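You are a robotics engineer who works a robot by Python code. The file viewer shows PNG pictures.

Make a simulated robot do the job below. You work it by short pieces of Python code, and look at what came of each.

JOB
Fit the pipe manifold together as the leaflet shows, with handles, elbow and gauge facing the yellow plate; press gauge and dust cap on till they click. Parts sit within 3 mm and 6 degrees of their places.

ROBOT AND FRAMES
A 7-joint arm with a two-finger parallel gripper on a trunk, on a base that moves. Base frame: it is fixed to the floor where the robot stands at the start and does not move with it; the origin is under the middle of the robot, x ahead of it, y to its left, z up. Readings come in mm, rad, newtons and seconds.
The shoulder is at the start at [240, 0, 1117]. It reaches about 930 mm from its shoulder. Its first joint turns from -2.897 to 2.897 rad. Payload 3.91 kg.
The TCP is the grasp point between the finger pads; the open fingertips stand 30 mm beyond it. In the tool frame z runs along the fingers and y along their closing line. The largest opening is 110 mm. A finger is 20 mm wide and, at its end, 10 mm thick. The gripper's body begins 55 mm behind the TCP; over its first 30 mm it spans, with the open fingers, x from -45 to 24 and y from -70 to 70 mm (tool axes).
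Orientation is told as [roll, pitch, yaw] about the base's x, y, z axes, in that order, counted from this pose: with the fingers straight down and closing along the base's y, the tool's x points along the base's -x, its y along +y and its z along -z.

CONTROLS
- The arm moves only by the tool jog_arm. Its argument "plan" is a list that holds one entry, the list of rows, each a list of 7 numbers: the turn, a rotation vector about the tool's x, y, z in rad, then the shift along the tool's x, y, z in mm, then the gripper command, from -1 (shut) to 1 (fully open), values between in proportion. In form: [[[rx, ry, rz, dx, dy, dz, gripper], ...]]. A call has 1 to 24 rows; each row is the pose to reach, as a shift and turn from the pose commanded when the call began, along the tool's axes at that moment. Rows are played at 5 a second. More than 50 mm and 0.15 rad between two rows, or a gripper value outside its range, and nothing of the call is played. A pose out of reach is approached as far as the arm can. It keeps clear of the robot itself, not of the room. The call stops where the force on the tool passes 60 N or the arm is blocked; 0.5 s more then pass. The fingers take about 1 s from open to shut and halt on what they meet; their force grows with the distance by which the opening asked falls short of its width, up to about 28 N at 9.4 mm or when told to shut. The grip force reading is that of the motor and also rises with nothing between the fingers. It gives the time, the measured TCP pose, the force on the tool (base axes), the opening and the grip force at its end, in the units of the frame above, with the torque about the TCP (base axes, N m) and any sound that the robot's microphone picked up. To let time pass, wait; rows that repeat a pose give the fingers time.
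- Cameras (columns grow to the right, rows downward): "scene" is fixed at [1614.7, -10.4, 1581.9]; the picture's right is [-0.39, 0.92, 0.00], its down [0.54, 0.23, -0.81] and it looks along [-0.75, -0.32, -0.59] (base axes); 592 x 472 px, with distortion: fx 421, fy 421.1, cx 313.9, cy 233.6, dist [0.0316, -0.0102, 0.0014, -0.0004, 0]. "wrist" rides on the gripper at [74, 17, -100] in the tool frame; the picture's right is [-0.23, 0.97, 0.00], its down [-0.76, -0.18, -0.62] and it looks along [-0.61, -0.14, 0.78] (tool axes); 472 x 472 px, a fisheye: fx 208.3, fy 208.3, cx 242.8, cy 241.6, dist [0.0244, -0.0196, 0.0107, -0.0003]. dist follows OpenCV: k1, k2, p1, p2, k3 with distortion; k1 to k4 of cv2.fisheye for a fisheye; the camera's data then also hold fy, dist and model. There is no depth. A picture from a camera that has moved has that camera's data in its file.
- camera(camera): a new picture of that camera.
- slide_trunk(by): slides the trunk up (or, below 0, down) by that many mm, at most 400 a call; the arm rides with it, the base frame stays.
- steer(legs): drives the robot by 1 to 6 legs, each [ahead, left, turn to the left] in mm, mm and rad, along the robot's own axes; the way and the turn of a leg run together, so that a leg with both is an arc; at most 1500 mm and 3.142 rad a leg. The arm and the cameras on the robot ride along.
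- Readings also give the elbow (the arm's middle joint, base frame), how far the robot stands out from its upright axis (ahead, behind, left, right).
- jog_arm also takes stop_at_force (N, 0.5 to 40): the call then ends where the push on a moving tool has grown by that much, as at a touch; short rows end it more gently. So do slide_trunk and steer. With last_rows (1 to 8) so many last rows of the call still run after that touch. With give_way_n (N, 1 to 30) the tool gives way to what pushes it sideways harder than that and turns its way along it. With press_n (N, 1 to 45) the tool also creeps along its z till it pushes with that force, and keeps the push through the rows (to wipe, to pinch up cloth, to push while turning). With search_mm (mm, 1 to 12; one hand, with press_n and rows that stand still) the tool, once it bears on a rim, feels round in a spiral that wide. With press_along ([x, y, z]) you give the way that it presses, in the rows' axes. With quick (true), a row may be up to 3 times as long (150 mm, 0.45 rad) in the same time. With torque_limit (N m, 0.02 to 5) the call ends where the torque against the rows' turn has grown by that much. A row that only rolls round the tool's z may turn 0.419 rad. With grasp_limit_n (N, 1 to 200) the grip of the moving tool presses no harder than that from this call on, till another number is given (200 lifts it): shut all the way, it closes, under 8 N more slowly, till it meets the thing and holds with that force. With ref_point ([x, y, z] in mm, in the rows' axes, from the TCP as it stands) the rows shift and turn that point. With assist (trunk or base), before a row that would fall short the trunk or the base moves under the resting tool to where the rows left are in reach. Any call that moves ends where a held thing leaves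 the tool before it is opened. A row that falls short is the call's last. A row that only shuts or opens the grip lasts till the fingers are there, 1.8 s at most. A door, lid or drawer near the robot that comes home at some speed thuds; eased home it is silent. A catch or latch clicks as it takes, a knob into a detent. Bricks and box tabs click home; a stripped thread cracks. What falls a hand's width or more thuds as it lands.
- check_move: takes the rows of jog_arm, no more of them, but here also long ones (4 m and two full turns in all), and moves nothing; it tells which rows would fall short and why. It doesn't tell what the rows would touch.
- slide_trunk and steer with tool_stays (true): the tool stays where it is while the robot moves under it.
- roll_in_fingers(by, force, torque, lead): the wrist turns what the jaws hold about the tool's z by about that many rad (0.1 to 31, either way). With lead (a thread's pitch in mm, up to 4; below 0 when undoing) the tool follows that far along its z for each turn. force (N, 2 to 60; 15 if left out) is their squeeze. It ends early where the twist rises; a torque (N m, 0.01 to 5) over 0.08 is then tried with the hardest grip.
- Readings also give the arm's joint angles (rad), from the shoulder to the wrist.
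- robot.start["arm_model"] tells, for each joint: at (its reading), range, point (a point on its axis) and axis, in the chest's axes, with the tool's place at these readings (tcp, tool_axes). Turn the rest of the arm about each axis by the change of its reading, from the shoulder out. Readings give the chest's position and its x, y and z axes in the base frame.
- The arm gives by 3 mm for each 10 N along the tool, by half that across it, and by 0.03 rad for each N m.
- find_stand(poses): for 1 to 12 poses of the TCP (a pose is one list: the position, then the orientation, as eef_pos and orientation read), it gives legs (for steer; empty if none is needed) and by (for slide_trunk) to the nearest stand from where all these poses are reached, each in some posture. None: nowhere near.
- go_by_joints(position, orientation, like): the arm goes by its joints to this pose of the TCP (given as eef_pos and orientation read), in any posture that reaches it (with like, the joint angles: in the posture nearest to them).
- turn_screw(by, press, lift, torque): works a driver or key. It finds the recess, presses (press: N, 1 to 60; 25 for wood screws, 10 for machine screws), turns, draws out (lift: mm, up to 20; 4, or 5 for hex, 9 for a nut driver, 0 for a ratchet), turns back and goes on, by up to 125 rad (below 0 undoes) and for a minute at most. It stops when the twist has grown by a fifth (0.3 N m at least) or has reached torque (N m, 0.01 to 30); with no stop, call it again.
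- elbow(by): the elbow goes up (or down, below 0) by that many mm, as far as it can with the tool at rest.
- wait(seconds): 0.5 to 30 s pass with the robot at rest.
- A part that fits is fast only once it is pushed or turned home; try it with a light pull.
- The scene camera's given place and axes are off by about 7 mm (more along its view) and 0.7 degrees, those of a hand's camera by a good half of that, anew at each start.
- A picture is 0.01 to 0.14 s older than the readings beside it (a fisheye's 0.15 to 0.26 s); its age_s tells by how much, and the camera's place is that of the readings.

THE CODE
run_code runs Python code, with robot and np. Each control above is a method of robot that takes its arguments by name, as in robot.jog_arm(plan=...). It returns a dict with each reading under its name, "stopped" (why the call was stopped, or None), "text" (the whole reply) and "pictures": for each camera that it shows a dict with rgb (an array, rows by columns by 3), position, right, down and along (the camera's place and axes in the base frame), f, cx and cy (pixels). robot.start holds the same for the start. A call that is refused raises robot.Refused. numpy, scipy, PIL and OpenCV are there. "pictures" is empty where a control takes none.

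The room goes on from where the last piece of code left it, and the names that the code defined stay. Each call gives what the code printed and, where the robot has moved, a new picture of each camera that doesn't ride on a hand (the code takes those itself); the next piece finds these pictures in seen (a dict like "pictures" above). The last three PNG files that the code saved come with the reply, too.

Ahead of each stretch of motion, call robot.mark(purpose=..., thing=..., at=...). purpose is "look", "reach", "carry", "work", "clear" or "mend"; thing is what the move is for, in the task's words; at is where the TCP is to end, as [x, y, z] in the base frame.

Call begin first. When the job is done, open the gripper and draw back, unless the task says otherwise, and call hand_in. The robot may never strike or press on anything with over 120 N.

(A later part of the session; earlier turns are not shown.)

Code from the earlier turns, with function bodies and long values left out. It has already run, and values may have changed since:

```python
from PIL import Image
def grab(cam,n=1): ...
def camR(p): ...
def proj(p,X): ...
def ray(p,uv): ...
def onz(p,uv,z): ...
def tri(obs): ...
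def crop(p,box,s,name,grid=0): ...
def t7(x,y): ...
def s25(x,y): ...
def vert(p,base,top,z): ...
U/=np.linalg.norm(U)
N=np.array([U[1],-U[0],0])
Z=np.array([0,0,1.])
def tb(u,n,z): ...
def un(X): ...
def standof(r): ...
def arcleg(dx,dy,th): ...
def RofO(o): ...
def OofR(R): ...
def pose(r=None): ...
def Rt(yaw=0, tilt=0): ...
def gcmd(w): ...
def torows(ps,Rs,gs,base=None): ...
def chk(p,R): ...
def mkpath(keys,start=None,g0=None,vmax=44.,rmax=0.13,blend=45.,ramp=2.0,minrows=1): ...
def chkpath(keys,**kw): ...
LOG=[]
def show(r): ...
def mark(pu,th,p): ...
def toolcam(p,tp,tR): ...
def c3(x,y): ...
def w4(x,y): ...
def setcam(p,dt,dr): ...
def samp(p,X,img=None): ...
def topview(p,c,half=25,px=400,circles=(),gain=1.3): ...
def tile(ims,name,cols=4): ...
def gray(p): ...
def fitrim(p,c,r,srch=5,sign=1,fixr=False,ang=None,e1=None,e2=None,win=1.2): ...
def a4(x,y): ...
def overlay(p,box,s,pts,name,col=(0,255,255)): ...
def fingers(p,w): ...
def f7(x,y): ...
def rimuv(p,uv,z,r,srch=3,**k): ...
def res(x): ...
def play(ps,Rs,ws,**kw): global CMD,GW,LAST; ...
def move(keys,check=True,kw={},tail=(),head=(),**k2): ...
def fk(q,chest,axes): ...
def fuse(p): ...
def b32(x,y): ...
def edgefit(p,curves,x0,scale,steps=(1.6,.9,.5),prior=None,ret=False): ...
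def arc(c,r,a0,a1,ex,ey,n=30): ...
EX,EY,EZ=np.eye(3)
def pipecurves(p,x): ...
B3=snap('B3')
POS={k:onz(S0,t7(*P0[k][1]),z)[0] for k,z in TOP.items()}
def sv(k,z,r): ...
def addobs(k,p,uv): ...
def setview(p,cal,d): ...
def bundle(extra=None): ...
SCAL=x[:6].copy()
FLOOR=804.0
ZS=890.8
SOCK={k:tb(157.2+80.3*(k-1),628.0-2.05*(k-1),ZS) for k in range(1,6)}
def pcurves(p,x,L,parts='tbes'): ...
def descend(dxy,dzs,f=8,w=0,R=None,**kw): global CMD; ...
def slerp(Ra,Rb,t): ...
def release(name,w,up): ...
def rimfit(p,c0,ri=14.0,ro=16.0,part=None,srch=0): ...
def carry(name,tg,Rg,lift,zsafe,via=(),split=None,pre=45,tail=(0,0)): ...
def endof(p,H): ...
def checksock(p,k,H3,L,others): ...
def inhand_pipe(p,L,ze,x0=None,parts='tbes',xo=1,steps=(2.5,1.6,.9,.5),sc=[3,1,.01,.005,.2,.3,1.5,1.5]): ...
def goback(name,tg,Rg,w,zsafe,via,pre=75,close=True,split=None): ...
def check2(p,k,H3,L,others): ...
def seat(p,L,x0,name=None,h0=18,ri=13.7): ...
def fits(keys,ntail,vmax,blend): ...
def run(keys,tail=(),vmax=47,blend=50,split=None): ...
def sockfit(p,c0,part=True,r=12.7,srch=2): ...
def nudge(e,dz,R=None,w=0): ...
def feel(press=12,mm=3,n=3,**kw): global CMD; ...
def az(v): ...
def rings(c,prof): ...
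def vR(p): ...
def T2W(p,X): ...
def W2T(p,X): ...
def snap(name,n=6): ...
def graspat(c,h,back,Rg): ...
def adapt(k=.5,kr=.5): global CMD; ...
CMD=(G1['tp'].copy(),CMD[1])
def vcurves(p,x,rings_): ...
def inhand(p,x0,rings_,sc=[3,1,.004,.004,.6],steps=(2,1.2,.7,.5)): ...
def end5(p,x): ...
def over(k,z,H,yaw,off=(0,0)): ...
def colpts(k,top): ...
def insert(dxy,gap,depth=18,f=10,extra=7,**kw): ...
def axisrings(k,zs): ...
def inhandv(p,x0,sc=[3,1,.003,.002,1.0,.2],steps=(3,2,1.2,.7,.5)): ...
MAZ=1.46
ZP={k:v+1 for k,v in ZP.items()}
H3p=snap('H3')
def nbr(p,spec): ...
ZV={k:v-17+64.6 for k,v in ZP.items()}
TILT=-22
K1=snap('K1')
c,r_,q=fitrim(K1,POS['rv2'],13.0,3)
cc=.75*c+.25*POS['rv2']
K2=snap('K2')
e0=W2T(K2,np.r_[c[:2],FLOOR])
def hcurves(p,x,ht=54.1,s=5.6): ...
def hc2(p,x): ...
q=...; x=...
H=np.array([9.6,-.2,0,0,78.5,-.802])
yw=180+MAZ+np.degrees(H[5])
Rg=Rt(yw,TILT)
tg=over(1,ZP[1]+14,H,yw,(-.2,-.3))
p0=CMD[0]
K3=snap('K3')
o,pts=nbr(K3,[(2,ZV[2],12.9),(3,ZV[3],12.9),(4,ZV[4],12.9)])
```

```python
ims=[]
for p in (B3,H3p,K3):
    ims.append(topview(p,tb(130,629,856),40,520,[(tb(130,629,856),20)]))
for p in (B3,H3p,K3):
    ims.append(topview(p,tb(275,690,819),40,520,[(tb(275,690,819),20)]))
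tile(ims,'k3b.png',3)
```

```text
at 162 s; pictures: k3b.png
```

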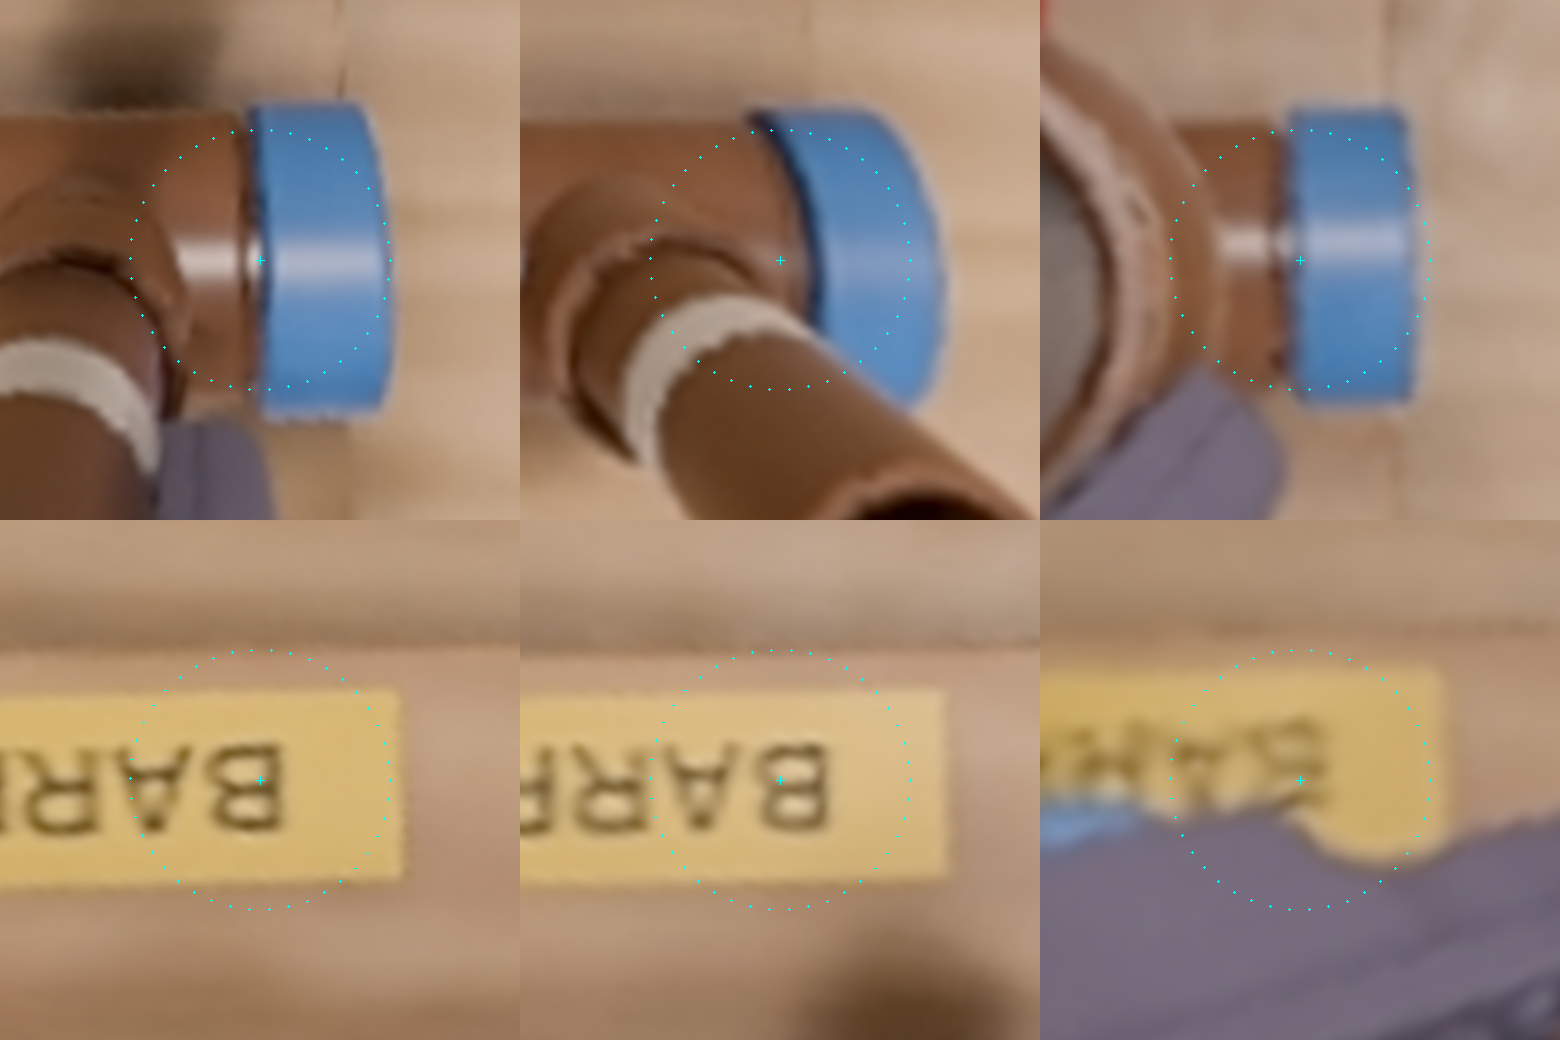

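```python
r=insert(tb(-.6,.4,0),16.5,depth=17)
print('depth',ZP[1]-(r['eef_pos'][2]-H[4]),r['wrist_torque'])
K4=snap('K4')
tile([overlay(p,(180,150,300,280),5,np.concatenate(hc2(p,x)),None) for p in (K3,K4)],'k4.png')
```

```text
t 164.8 tcp(u,n,z) [ 162.52  620.94 1025.4 ] rp [-0.005, 0.383] yaw 135.3 F [0.6, -0.2, 1.8] w 31.5 gf 28.2 elbow [ 184.  231. 1082.] q [-2.01  1.43  1.22  2.04  1.28  1.66  0.7 ] STOP stopped in row 13: the force on the tool changed by as much as was asked; the commanded pose now lies on the row's line, as far along as the tool got
    ["joints allow a turn about the tool's z of: [2.269, -1.047]", "stopped in row 13: the force on the tool changed by as much as was asked; the commanded pose now lies on the row's line, as far along as the tool got"]
depth 17.09999999999991 [0.01, -0.01, 0.02]
at 165 s; pictures: scene, k4.png
```

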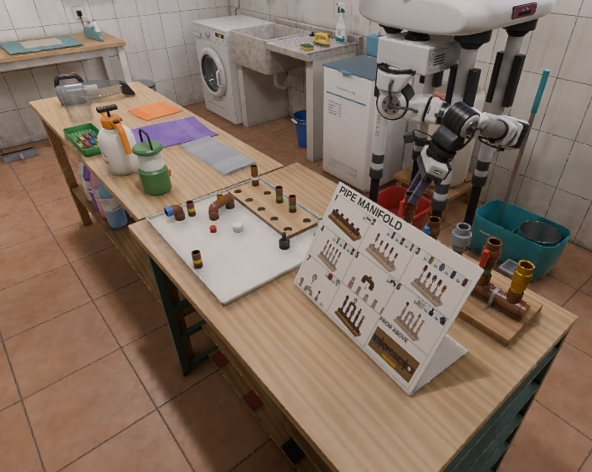

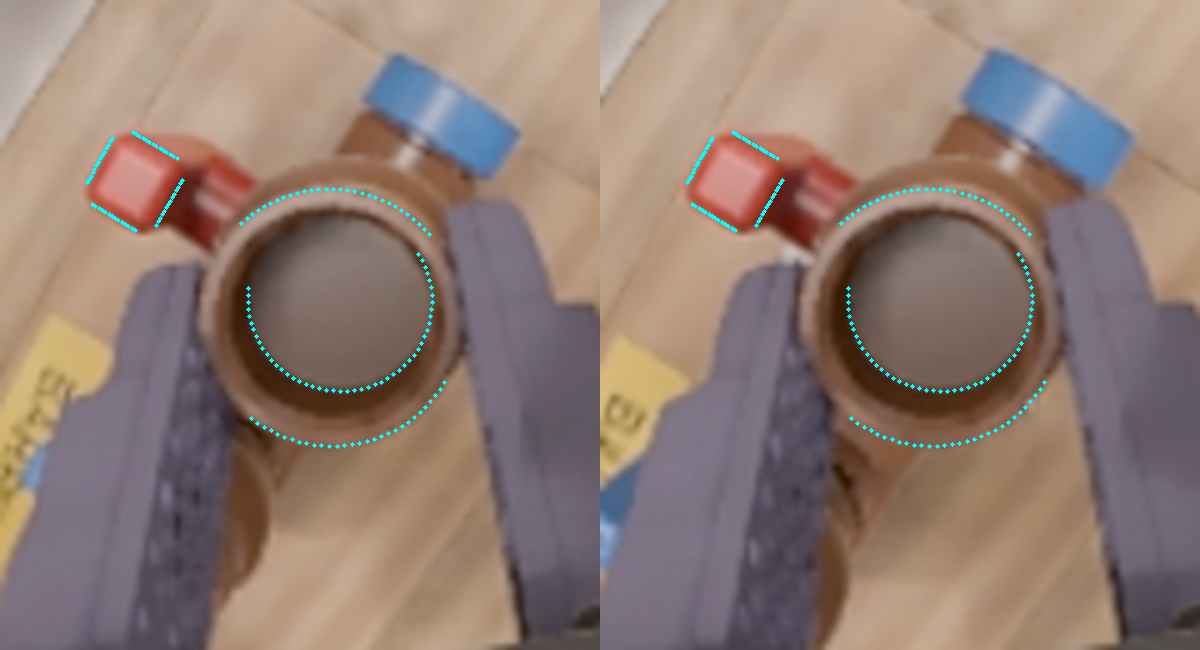

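```python
release('second valve with red handle',46,50); adapt(.5,.3)
Rg=Rt(130); tg=POS['w1']-Z*10; p0=CMD[0]
mark('reach','second long pipe with white band',tg)
run([(np.r_[p0[:2],1078],CMD[1],46),(tb(20,672,1065),Rt(135,-12)),(tb(-160,735,1020),Rt(132,-3)),(tg+Z*90,Rg,46),(tg,Rg,46)],tail=[46,0],split=3)
TILT=0
L1=snap('L1'); adapt(.3,.3)
H=inhand_pipe(L1,90,L1['tp'][2]-FLOOR,xo=0,parts='tb',sc=[3,1,.005,.003,.1,.7,.2,.2])
_=overlay(L1,(140,120,340,290),5,np.concatenate(pcurves(L1,H,90,'tb')),'l1.png')
```

```text
err [-0.01  1.17 -2.1 ] [ 2.4  -4.08 -1.31]
t 165.4 tcp(u,n,z) [ 162.97  622.28 1023.3 ] rp [-0.005, 0.383] yaw 135.3 F [0.1, 0.2, 0.3] w 46.4 gf 0.1 elbow [ 184.  231. 1082.] q [-2.01  1.43  1.22  2.04  1.28  1.66  0.7 ]  
    ['mean force: [0.11, -0.11, 0.66]', "joints allow a turn about the tool's z of: [2.269, -1.047]"]
  err [-0.13 -2.01  0.76] [ 1.95  0.45 -3.03]
t 170.5 tcp(u,n,z) [-444.07  729.38  885.4 ] rp [0.0, -0.002] yaw 129.8 F [0.4, 0.1, 0.8] w 23.8 gf 27.7 elbow [ -95.  699. 1179.] q [-0.27  1.75  1.79  1.89  1.46  1.31 -0.72]  
    ['mean force: [0.02, 0.13, -0.29]', "joints allow a turn about the tool's z of: [3.665, -2.443]"]
in hand [0.837, -0.022, -0.002, 0.007, 12.281, 82.076, 38.989, 52.203] 0.14
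at 171 s; pictures: scene, l1.png
```

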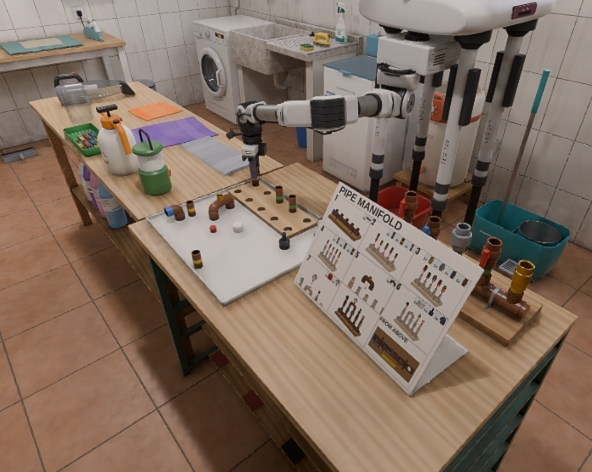

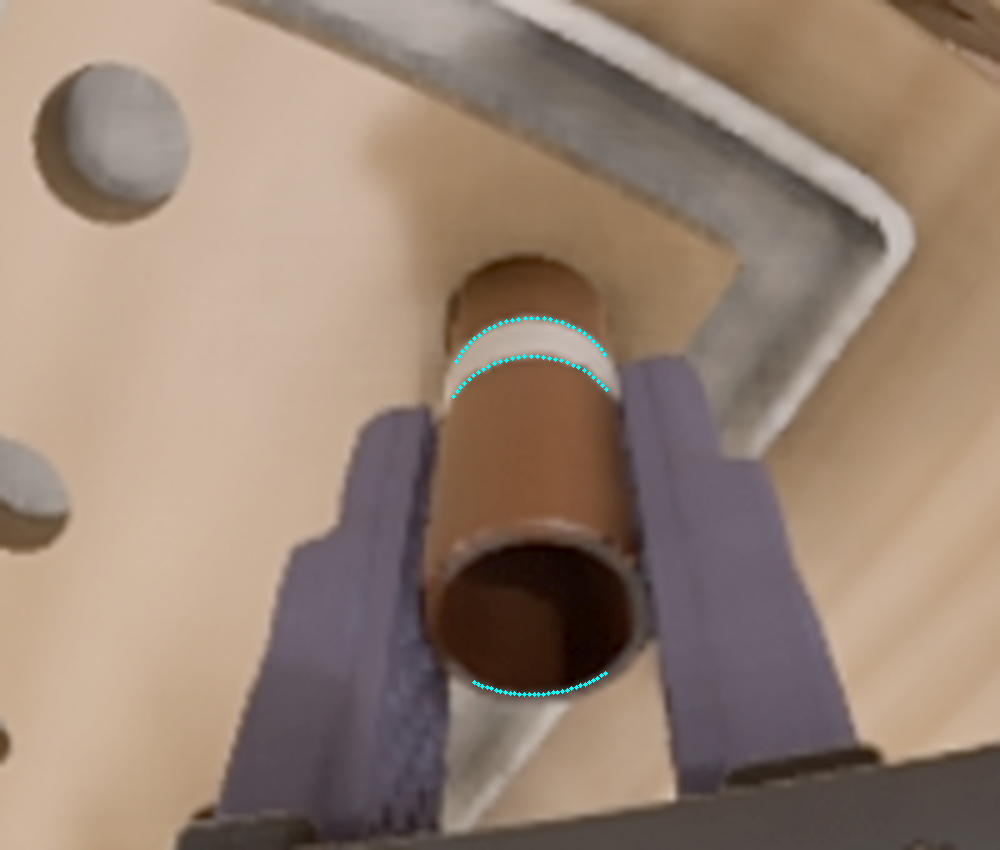

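```python
def overp(k,z,H,yaw,off=(0,0)): return np.r_[SOCK[k][:2],z]+tb(off[0],off[1],0)-Rt(yaw)@np.array([H[0],H[1],H[5]])
Rg=Rt(180); tg=overp(5,ZV[5]+10,H,180,(-.8,-.3))
mark('carry','second long pipe with white band',tg-Z*27); p0=CMD[0]
run([(p0+Z*120,CMD[1]),(tb(-150,735,1080),Rt(150)),(tb(90,648,1118),Rt(172)),(np.r_[(tg-U*14)[:2],1104],Rg),(tg,Rg)],tail=[0,0],split=3)
L2=snap('L2')
def checkv(p,k,z,H0,L,spec):
    H3=inhand_pipe(p,L,0,x0=H0,parts='tb',steps=(1.2,.7,.5,.5),sc=[3,.3,.002,.001,.05,1.5,.1,.1])
    o,pts=nbr(p,spec); c0=np.r_[SOCK[k][:2],z]
    c,r_,q=sockfit(p,c0,True,srch=3); print('own',un(c-c0)[:2],round(q,2)); print('end (as gripped)',un(endof(p,H0)-c0),'(refit)',un(endof(p,H3)-c0))
    tile([topview(p,c,26,520,[(c,13.6),(c,16)],gain=1.4),overlay(p,(210,145,285,220),7,np.concatenate(pcurves(p,H0,L,'be')),None),overlay(p,(60,100,430,300),2.1,pts,None)],'chk%d.png'%len(LOG),3)
    return H3
H3=checkv(L2,5,ZV[5],H,90,[(3,ZV[3],12.9),(4,ZV[4],12.9)])
```

```text
err [ 2.72 -1.65 -4.  ] [0.91 6.26 3.31]
t 175.9 tcp(u,n,z) [ 466.3   617.01 1100.  ] rp [0.002, -0.006] yaw 180.2 F [-0.6, 0.7, 0.9] w 23.8 gf 27.9 elbow [ 196.  400. 1215.] q [-1.53  1.83  1.5   0.7   1.46  1.82  0.8 ]  
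    ["joints allow a turn about the tool's z of: [2.094, -3.84]"]
  err [ 3.44  0.43 -3.28] [0.91 6.26 3.31]
t 176.8 tcp(u,n,z) [ 481.02  619.1  1060.4 ] rp [0.002, -0.006] yaw 180.2 F [-0.1, -0.1, 0.7] w 23.7 gf 27.1 elbow [ 198.  409. 1192.] q [-1.52  1.77  1.52  0.66  1.48  1.76  0.83]  
    ['mean force: [0.19, 0.06, -0.5]', "joints allow a turn about the tool's z of: [2.094, -3.84]"]
in hand [0.889, 0.073, -0.002, 0.007, 12.279, 82.092, 38.964, 52.232] 0.14
col 3 [0.24 0.53] 12.48 0.13
col 4 [0.67 1.33] 12.59 0.09
own [-0.53  0.65] 0.1
end (as gripped) [ 2.22 -0.87  5.73] (refit) [ 2.13 -0.82  5.71]
at 177 s; pictures: scene
```

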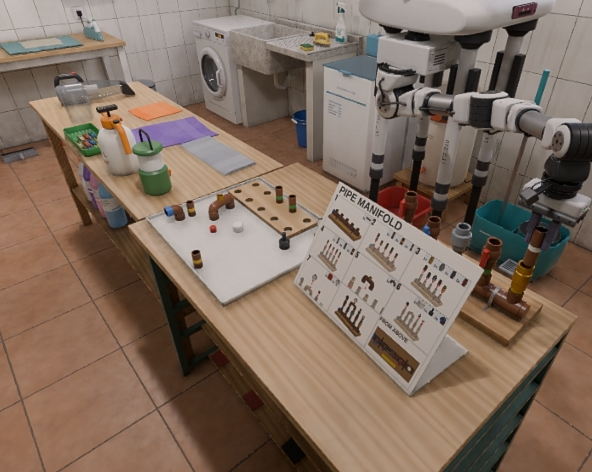

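```python
import shutil,time
Image.open('chk%d.png'%len(LOG)).save('l2.png'); time.sleep(.1); print(len(LOG))
```

```text
45
at 177 s; pictures: none, as the robot has not moved
```

View /workdir/runs/start0/l2.png

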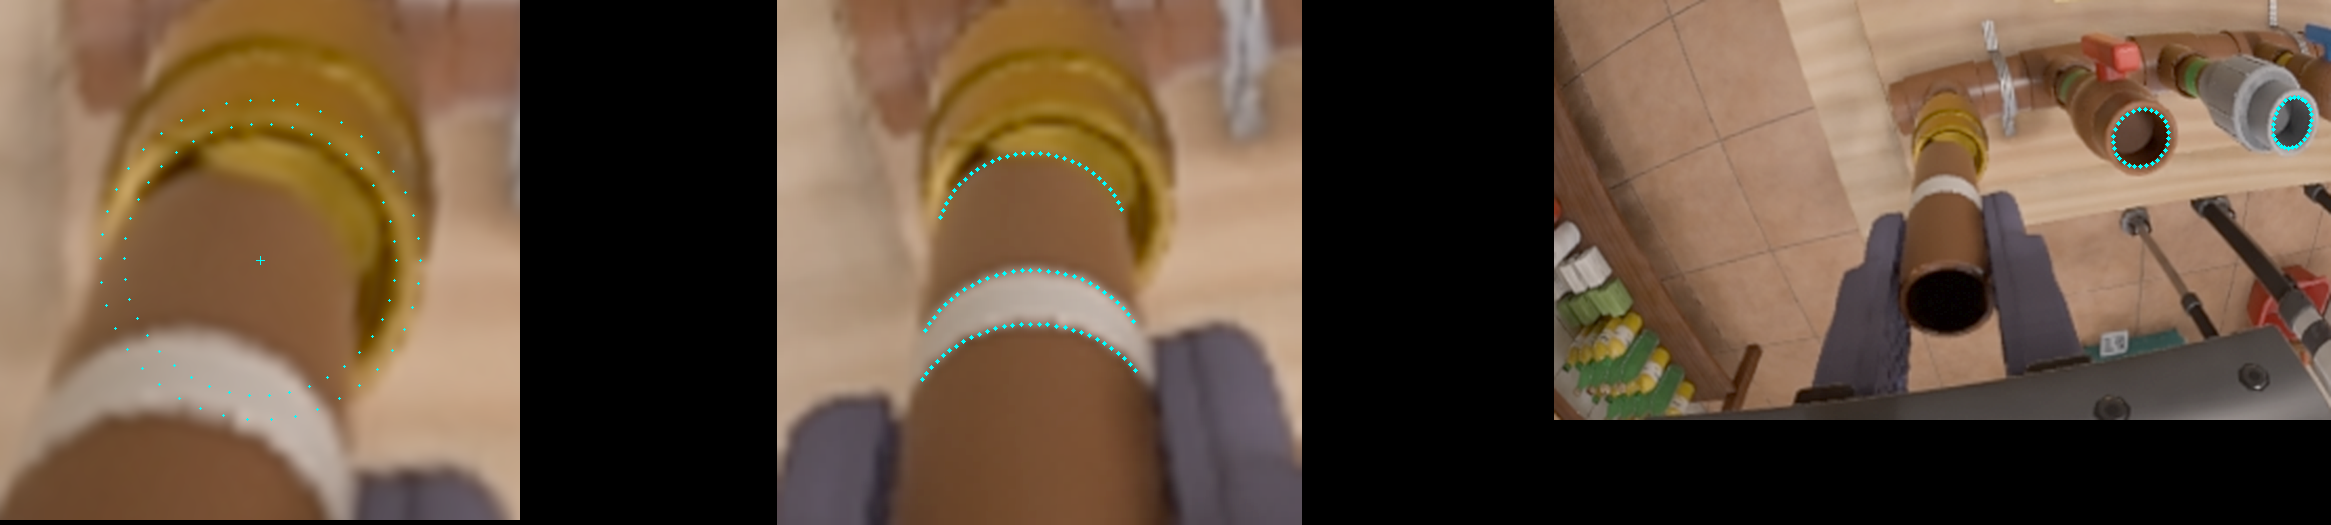

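```python
def checkv(p,k,z,H0,L,spec):
    H3=inhand_pipe(p,L,0,x0=H0,parts='tb',steps=(1.2,.7,.5,.5),sc=[3,.3,.002,.001,.05,1.5,.1,.1])
    o,pts=nbr(p,spec); c0=np.r_[SOCK[k][:2],z]
    c,r_,q=sockfit(p,c0,True,srch=3); print('own',un(c-c0)[:2],round(q,2)); print('end (as gripped)',un(endof(p,H0)-c0),'(refit)',un(endof(p,H3)-c0))
    tile([topview(p,c,26,520,[(c,13.6),(c,16)],gain=1.4),overlay(p,(210,145,285,220),7,np.concatenate(pcurves(p,H0,L,'be')),None),overlay(p,(80,70,420,300),1.8,pts,None)],'chk%d.png'%len(LOG),3)
    return H3
r=insert(tb(-1.7,1.1,0),5.7,depth=17)
print('depth',ZV[5]-(r['eef_pos'][2]-H[5]),r['wrist_torque'])
L3=snap('L3')
_=overlay(L3,(160,120,400,280),5,[],'l3.png')
```

```text
err [-0.63 -0.55 -0.79] [4.48 4.46 3.3 ]
t 179.3 tcp(u,n,z) [ 475.25  619.21 1032.9 ] rp [-0.002, -0.006] yaw 180.2 F [0.8, 1.6, 3.6] w 23.7 gf 27.8 elbow [ 202.  390. 1179.] q [-1.56  1.74  1.53  0.77  1.49  1.72  0.77]  
    ["joints allow a turn about the tool's z of: [2.094, -3.84]"]
depth 20.776041213179383 [0.15, 0.0, -0.01]
at 179 s; pictures: scene, l3.png
```

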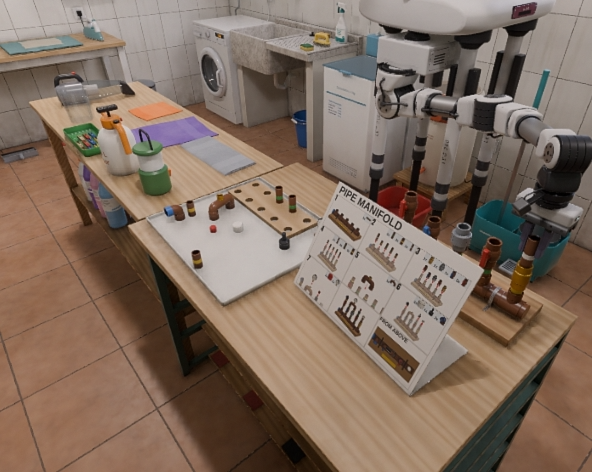

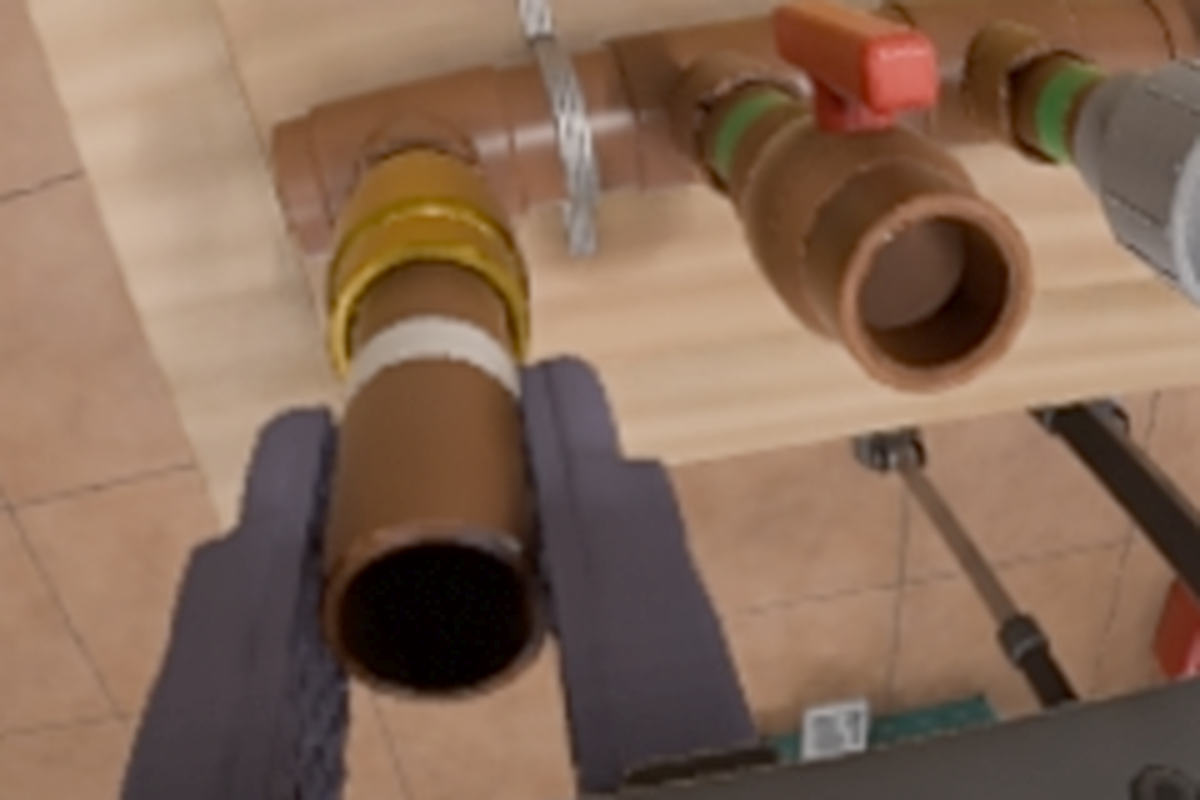

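```python
tile([seat(L3,90,np.array([.85,0,0,0,12.3,82.1,39,51.8])),seat(B3,90,np.array([2.5,0,0,0,12.3,77.3,39,51.8]))],'l4.png')
S3=grab('scene',8); S3['pos0']=S3['position'].copy(); S3['R0']=camR(S3); setcam(S3,SCAL[:3],SCAL[3:])
_=overlay(S3,(390,180,560,320),9,np.concatenate([axisrings(5,[(ZS,16),(ZV[5],16),(ZV[5]-64.6,16)]),axisrings(4,[(ZV[4],16)]),axisrings(3,[(ZV[3],16)]),axisrings(2,[(ZV[2],16)]),axisrings(1,[(ZV[1],16)])]),'l5.png')
```

```text
in hand [0.965, 0.359, -0.0, 0.013, 12.347, 82.089, 38.991, 52.347] 0.13
rim over end [16.41]
in hand [1.485, -0.658, -0.0, 0.001, 12.291, 78.093, 38.988, 51.819] 0.09
rim over end [16.38]
at 179 s; pictures: l4.png, l5.png
```

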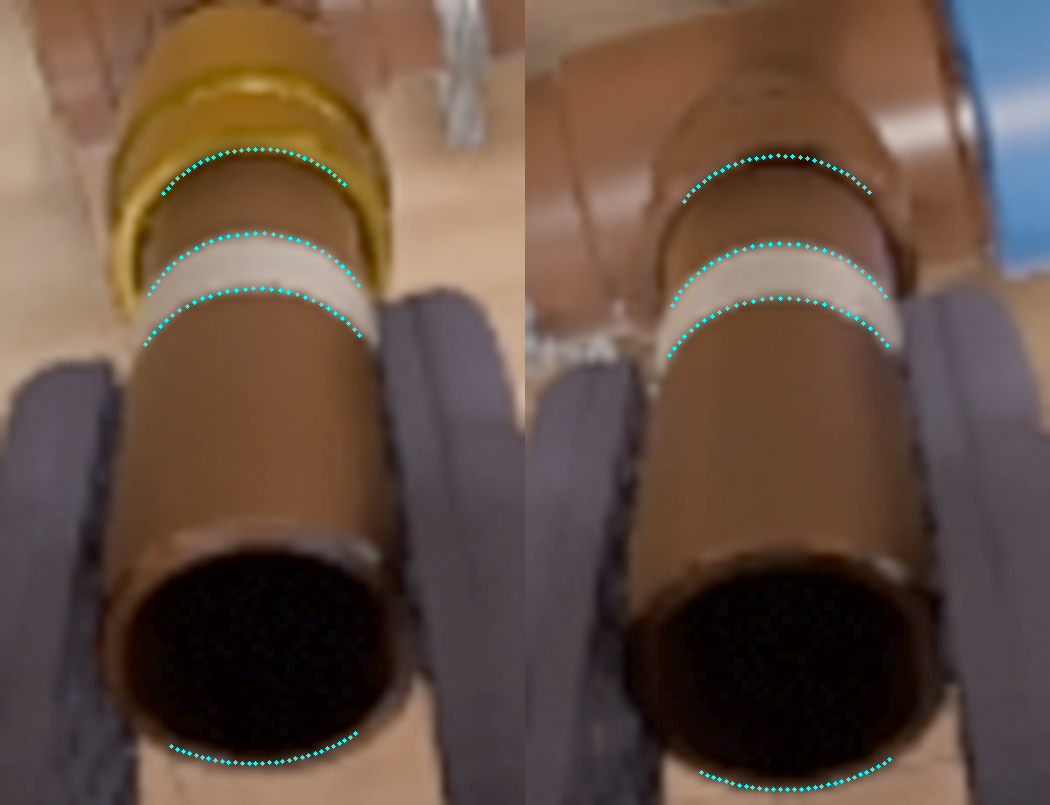

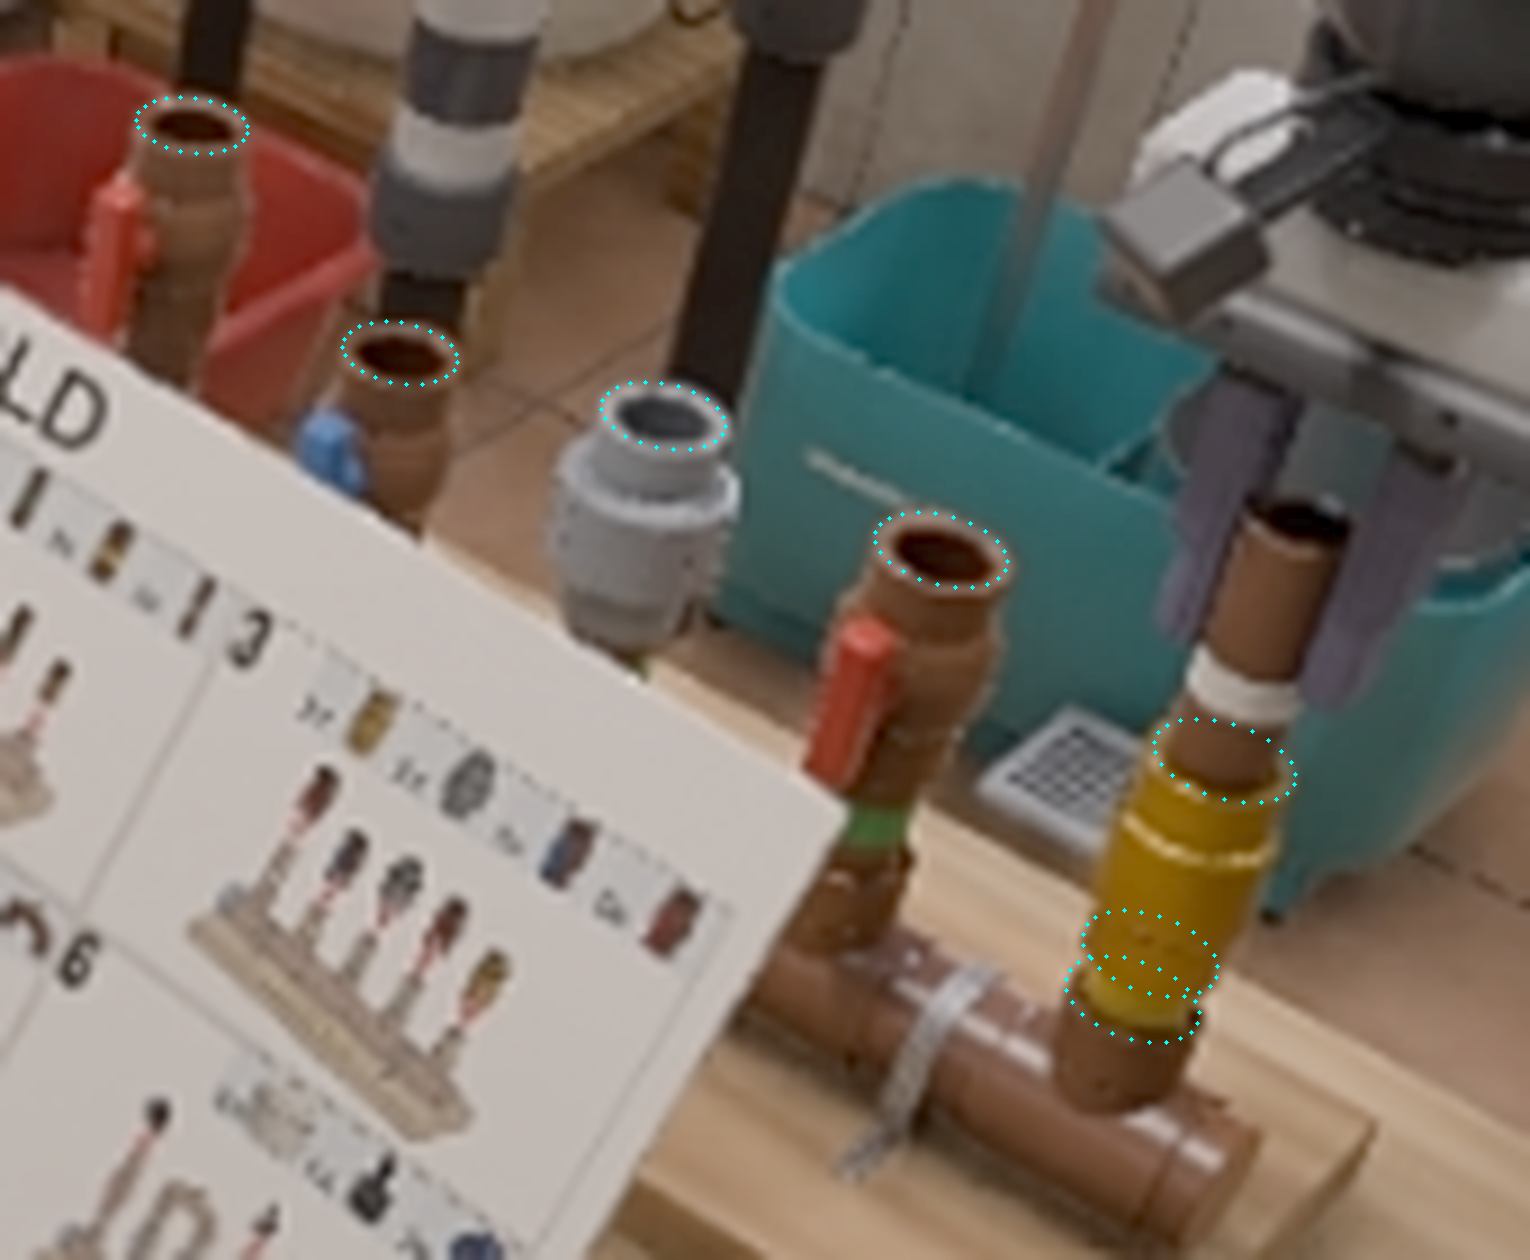

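```python
release('second long pipe with white band',44,60); adapt(.5,.3)
Rg=Rt(115); tg=POS['g3']-Z*5; p0=CMD[0]
mark('reach','third pipe with green band',tg)
run([(np.r_[(p0-U*1)[:2],1092],CMD[1],44),(tb(110,645,1080),Rt(170)),(tb(-50,705,1025),Rt(140)),(tg+Z*90,Rg,46),(tg,Rg,46)],tail=[46,0],split=3,blend=30)
M1=snap('M1'); adapt(.3,.3)
H=inhand_pipe(M1,70,M1['tp'][2]-FLOOR,xo=0,parts='tb',sc=[3,1,.005,.003,.1,.7,.2,.2])
_=overlay(M1,(140,120,340,290),5,np.concatenate(pcurves(M1,H,70,'tb')),'m1.png')
```

```text
err [-0.09  0.3  -2.39] [-3.13  0.46  2.3 ]
t 180.3 tcp(u,n,z) [ 475.79  620.06 1031.3 ] rp [0.003, 0.001] yaw 180.1 F [-0.1, 0.6, -0.6] w 43.7 gf 0.2 elbow [ 200.  387. 1182.] q [-1.57  1.74  1.53  0.78  1.48  1.72  0.77]  
    ['mean force: [-0.34, 0.68, 1.81]', "joints allow a turn about the tool's z of: [2.094, -3.84]"]
  err [0.75 0.5  1.19] [-0.97  1.03 -2.23]
t 185.8 tcp(u,n,z) [-218.29  736.73  871.  ] rp [0.001, 0.001] yaw 114.9 F [-0.2, -0.4, -0.1] w 23.7 gf 28.1 elbow [ 109.  596. 1158.] q [-0.91  1.69  1.76  2.18  1.58  1.35 -0.14]  
    ['mean force: [0.24, -0.18, -0.23]', "joints allow a turn about the tool's z of: [3.142, -2.793]"]
in hand [-0.34, -0.169, 0.004, -0.001, 12.283, 67.023, 28.842, 41.465] 0.1
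at 186 s; pictures: scene, m1.png
```

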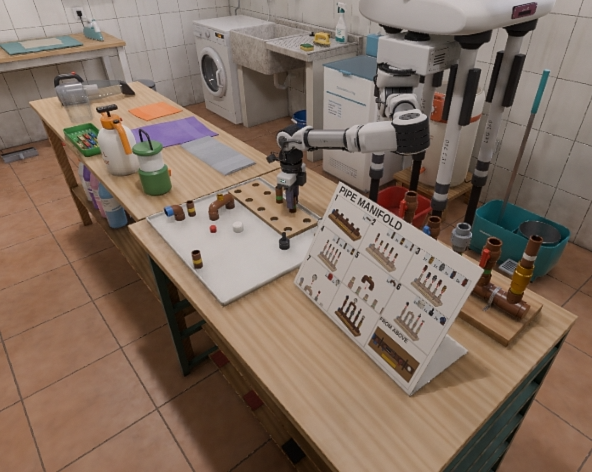

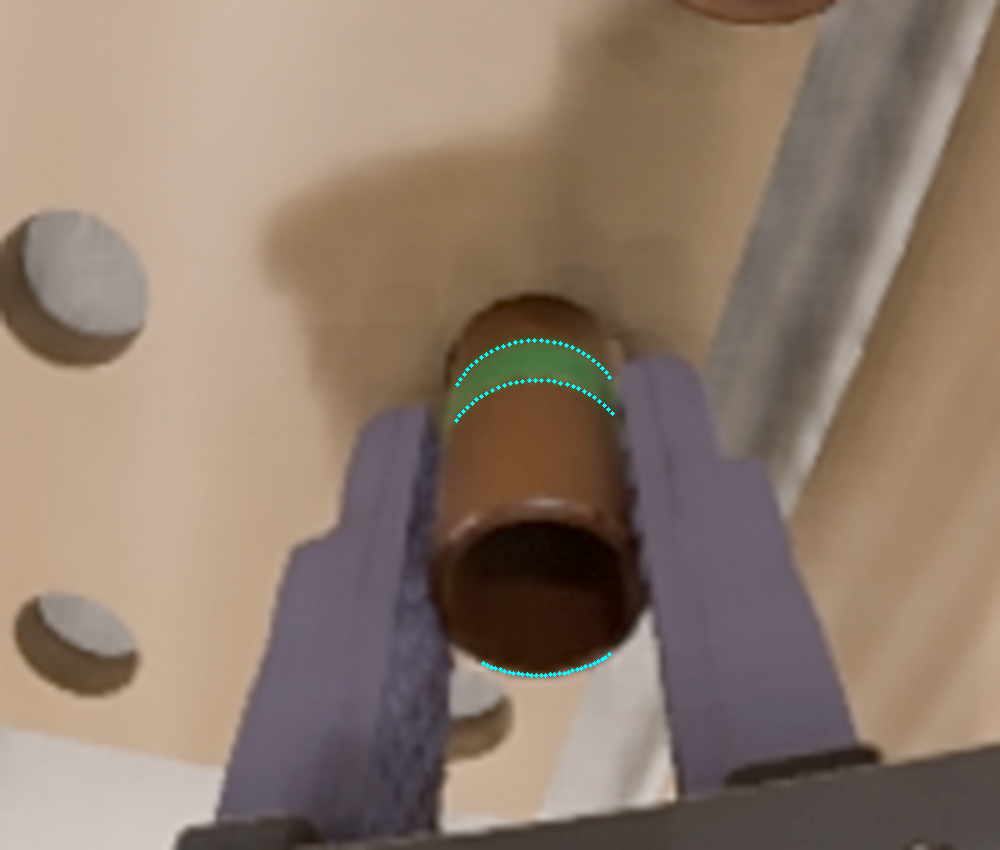

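```python
Rg=Rt(180); tg=overp(4,ZV[4]+9,H,180,(-.6,.2))
mark('carry','third pipe with green band',tg-Z*26); p0=CMD[0]
run([(p0+Z*125,CMD[1]),(tb(-30,700,1085),Rt(145)),(tb(110,642,1104),Rt(172)),(np.r_[(tg-U*6)[:2],1104],Rg),(tg,Rg)],tail=[0,0],split=3)
M2=snap('M2')
H3=checkv(M2,4,ZV[4],H,70,[(2,ZV[2],12.9),(3,ZV[3],12.9),(5,ZV[5]-17+90,10.2)])
```

```text
err [-1.01 -1.05 -4.62] [0.9  1.79 1.3 ]
t 190.3 tcp(u,n,z) [ 396.33  621.34 1063.  ] rp [0.0, -0.002] yaw 180.1 F [1.1, 0.9, 0.2] w 23.7 gf 27.9 elbow [ 198.  327. 1205.] q [-1.74  1.8   1.48  1.22  1.39  1.74  0.5 ]  
    ['mean force: [-0.43, 0.35, -0.93]', "joints allow a turn about the tool's z of: [2.443, -3.491]"]
in hand [-1.744, -0.552, 0.004, -0.001, 12.28, 70.492, 28.837, 41.956] 0.07
col 2 [0.72 0.84] 12.43 0.09
col 3 [0.03 1.76] 12.49 0.11
col 5 [-2.28  1.95] 9.75 0.12
own [-0.77  2.06] 0.16
end (as gripped) [-1.18 -1.03  4.68] (refit) [-0.79 -2.44  1.22]
at 190 s; pictures: scene, chk48.png
```

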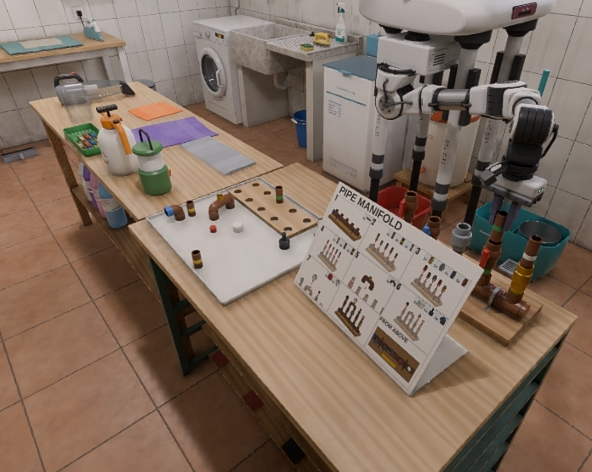

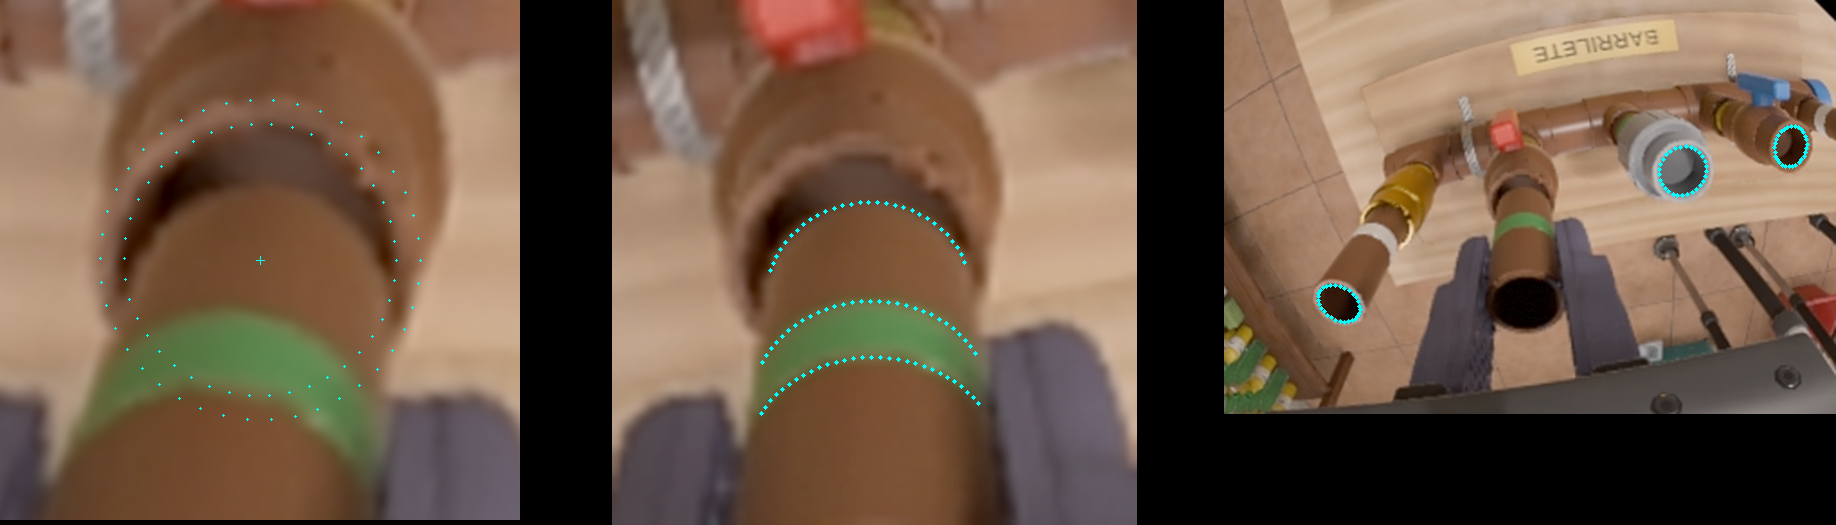

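```python
ZV={k:v-1.5 for k,v in ZV.items()}
r=insert(tb(.1,1.8,0),6.2,depth=17,extra=9)
print('depth',ZV[4]-(r['eef_pos'][2]-H[5]),r['wrist_torque'])
M3=snap('M3')
tile([seat(M3,70,H.copy()),overlay(M3,(160,110,400,280),4.5,[],None)],'m3.png',1)
```

```text
t 193.6 tcp(u,n,z) [ 397.59  624.06 1039.1 ] rp [-0.001, 0.0] yaw 180.0 F [0.1, -0.4, 3.1] w 23.7 gf 28.1 elbow [ 196.  325. 1192.] q [-1.75  1.77  1.5   1.24  1.41  1.7   0.48] STOP stopped in row 12: the force on the tool changed by as much as was asked; the commanded pose now lies on the row's line, as far along as the tool got
    ["joints allow a turn about the tool's z of: [2.443, -3.491]", "stopped in row 12: the force on the tool changed by as much as was asked; the commanded pose now lies on the row's line, as far along as the tool got"]
depth 18.023301563354153 [0.03, 0.04, 0.03]
in hand [-1.274, -1.116, 0.004, -0.02, 12.272, 69.492, 28.83, 41.992] 0.11
rim over end [16.71]
at 194 s; pictures: scene, m3.png
```

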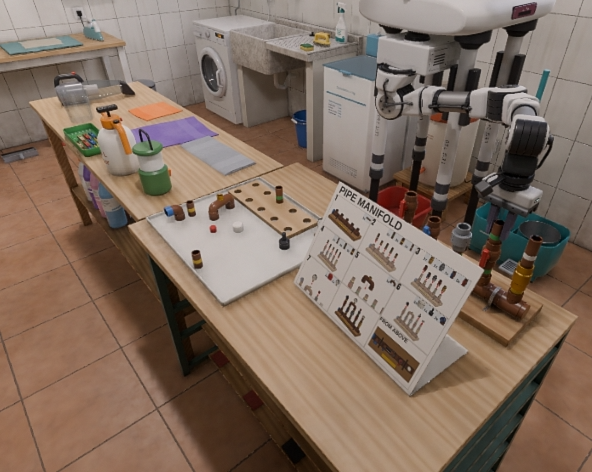

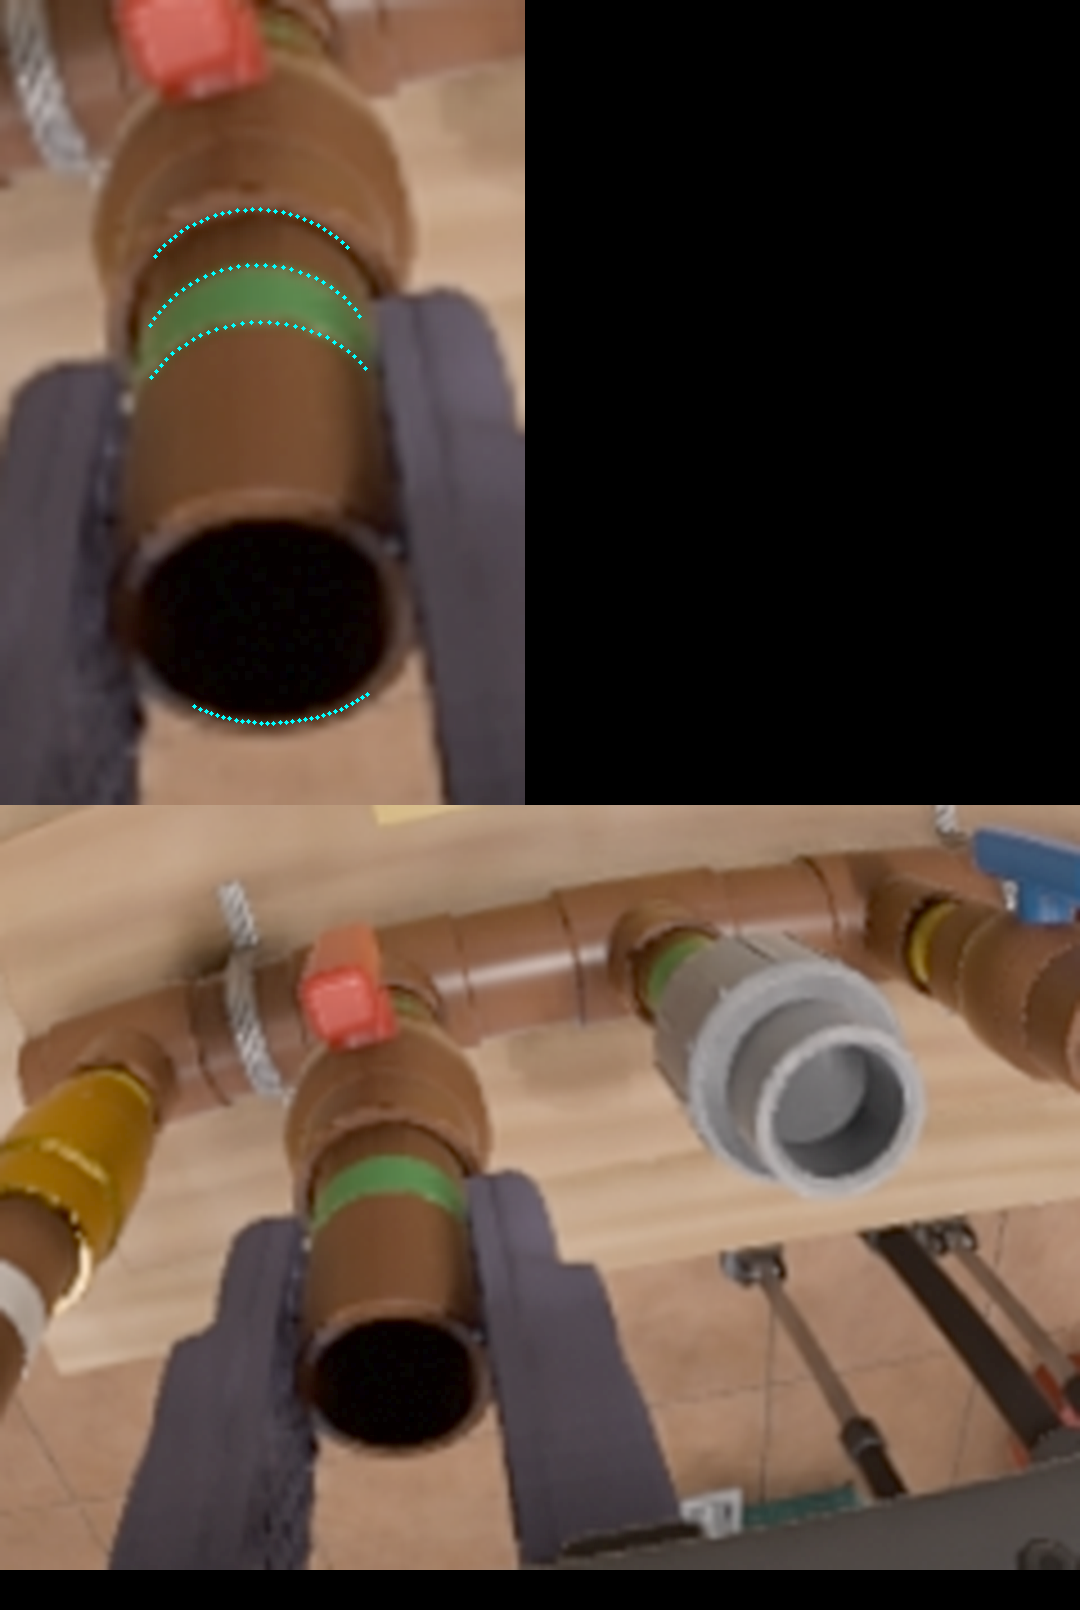

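```python
release('third pipe with green band',44,55); adapt(.5,.3)
Rg=Rt(168,-8); tg=graspat(POS['y2'],37,18,Rg); p0=CMD[0]
mark('reach','third short pipe with yellow band',tg)
run([(np.r_[(p0-U*1)[:2],1094],CMD[1],44),(tb(110,645,1080),Rt(177)),(tb(-140,760,1020),Rt(172,-4)),(tg+Z*55,Rg,46)],tail=[46,46],split=2,blend=35)
TILT=-8
N1=snap('N1'); adapt(.3,.3)
c,r_,q=fitrim(N1,POS['y2'],10.2,3); print(un(c),r_,q)
tile([overlay(N1,(60,40,380,300),4,arc(c,12.4,0,360,U,N),None)],'n1.png')
```

```text
err [-0.56 -0.67  0.3 ] [ 0.89 -0.45 -0.7 ]
t 194.6 tcp(u,n,z) [ 396.87  623.52 1039.4 ] rp [-0.001, 0.0] yaw 180.0 F [-0.5, 0.3, -0.7] w 43.9 gf 0.0 elbow [ 196.  325. 1192.] q [-1.75  1.76  1.5   1.24  1.41  1.7   0.48]  
    ['mean force: [-0.15, 0.37, 1.22]', "joints allow a turn about the tool's z of: [2.443, -3.491]"]
  err [2.   0.58 0.88] [0.24 1.89 2.6 ]
t 199.5 tcp(u,n,z) [-430.76  990.09  914.7 ] rp [0.001, 0.138] yaw 168.2 F [0.0, -0.1, 0.4] w 45.9 gf 0.0 elbow [-168.  712. 1149.] q [-0.07  1.67  1.77  0.97  1.47  1.36 -0.7 ]  
    ['mean force: [-0.08, 0.09, -0.07]', "joints allow a turn about the tool's z of: [3.665, -2.269]"]
[-432.77  991.88  853.87] 11.179664459469628 0.2520020937082295
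at 200 s; pictures: scene, n1.png
```

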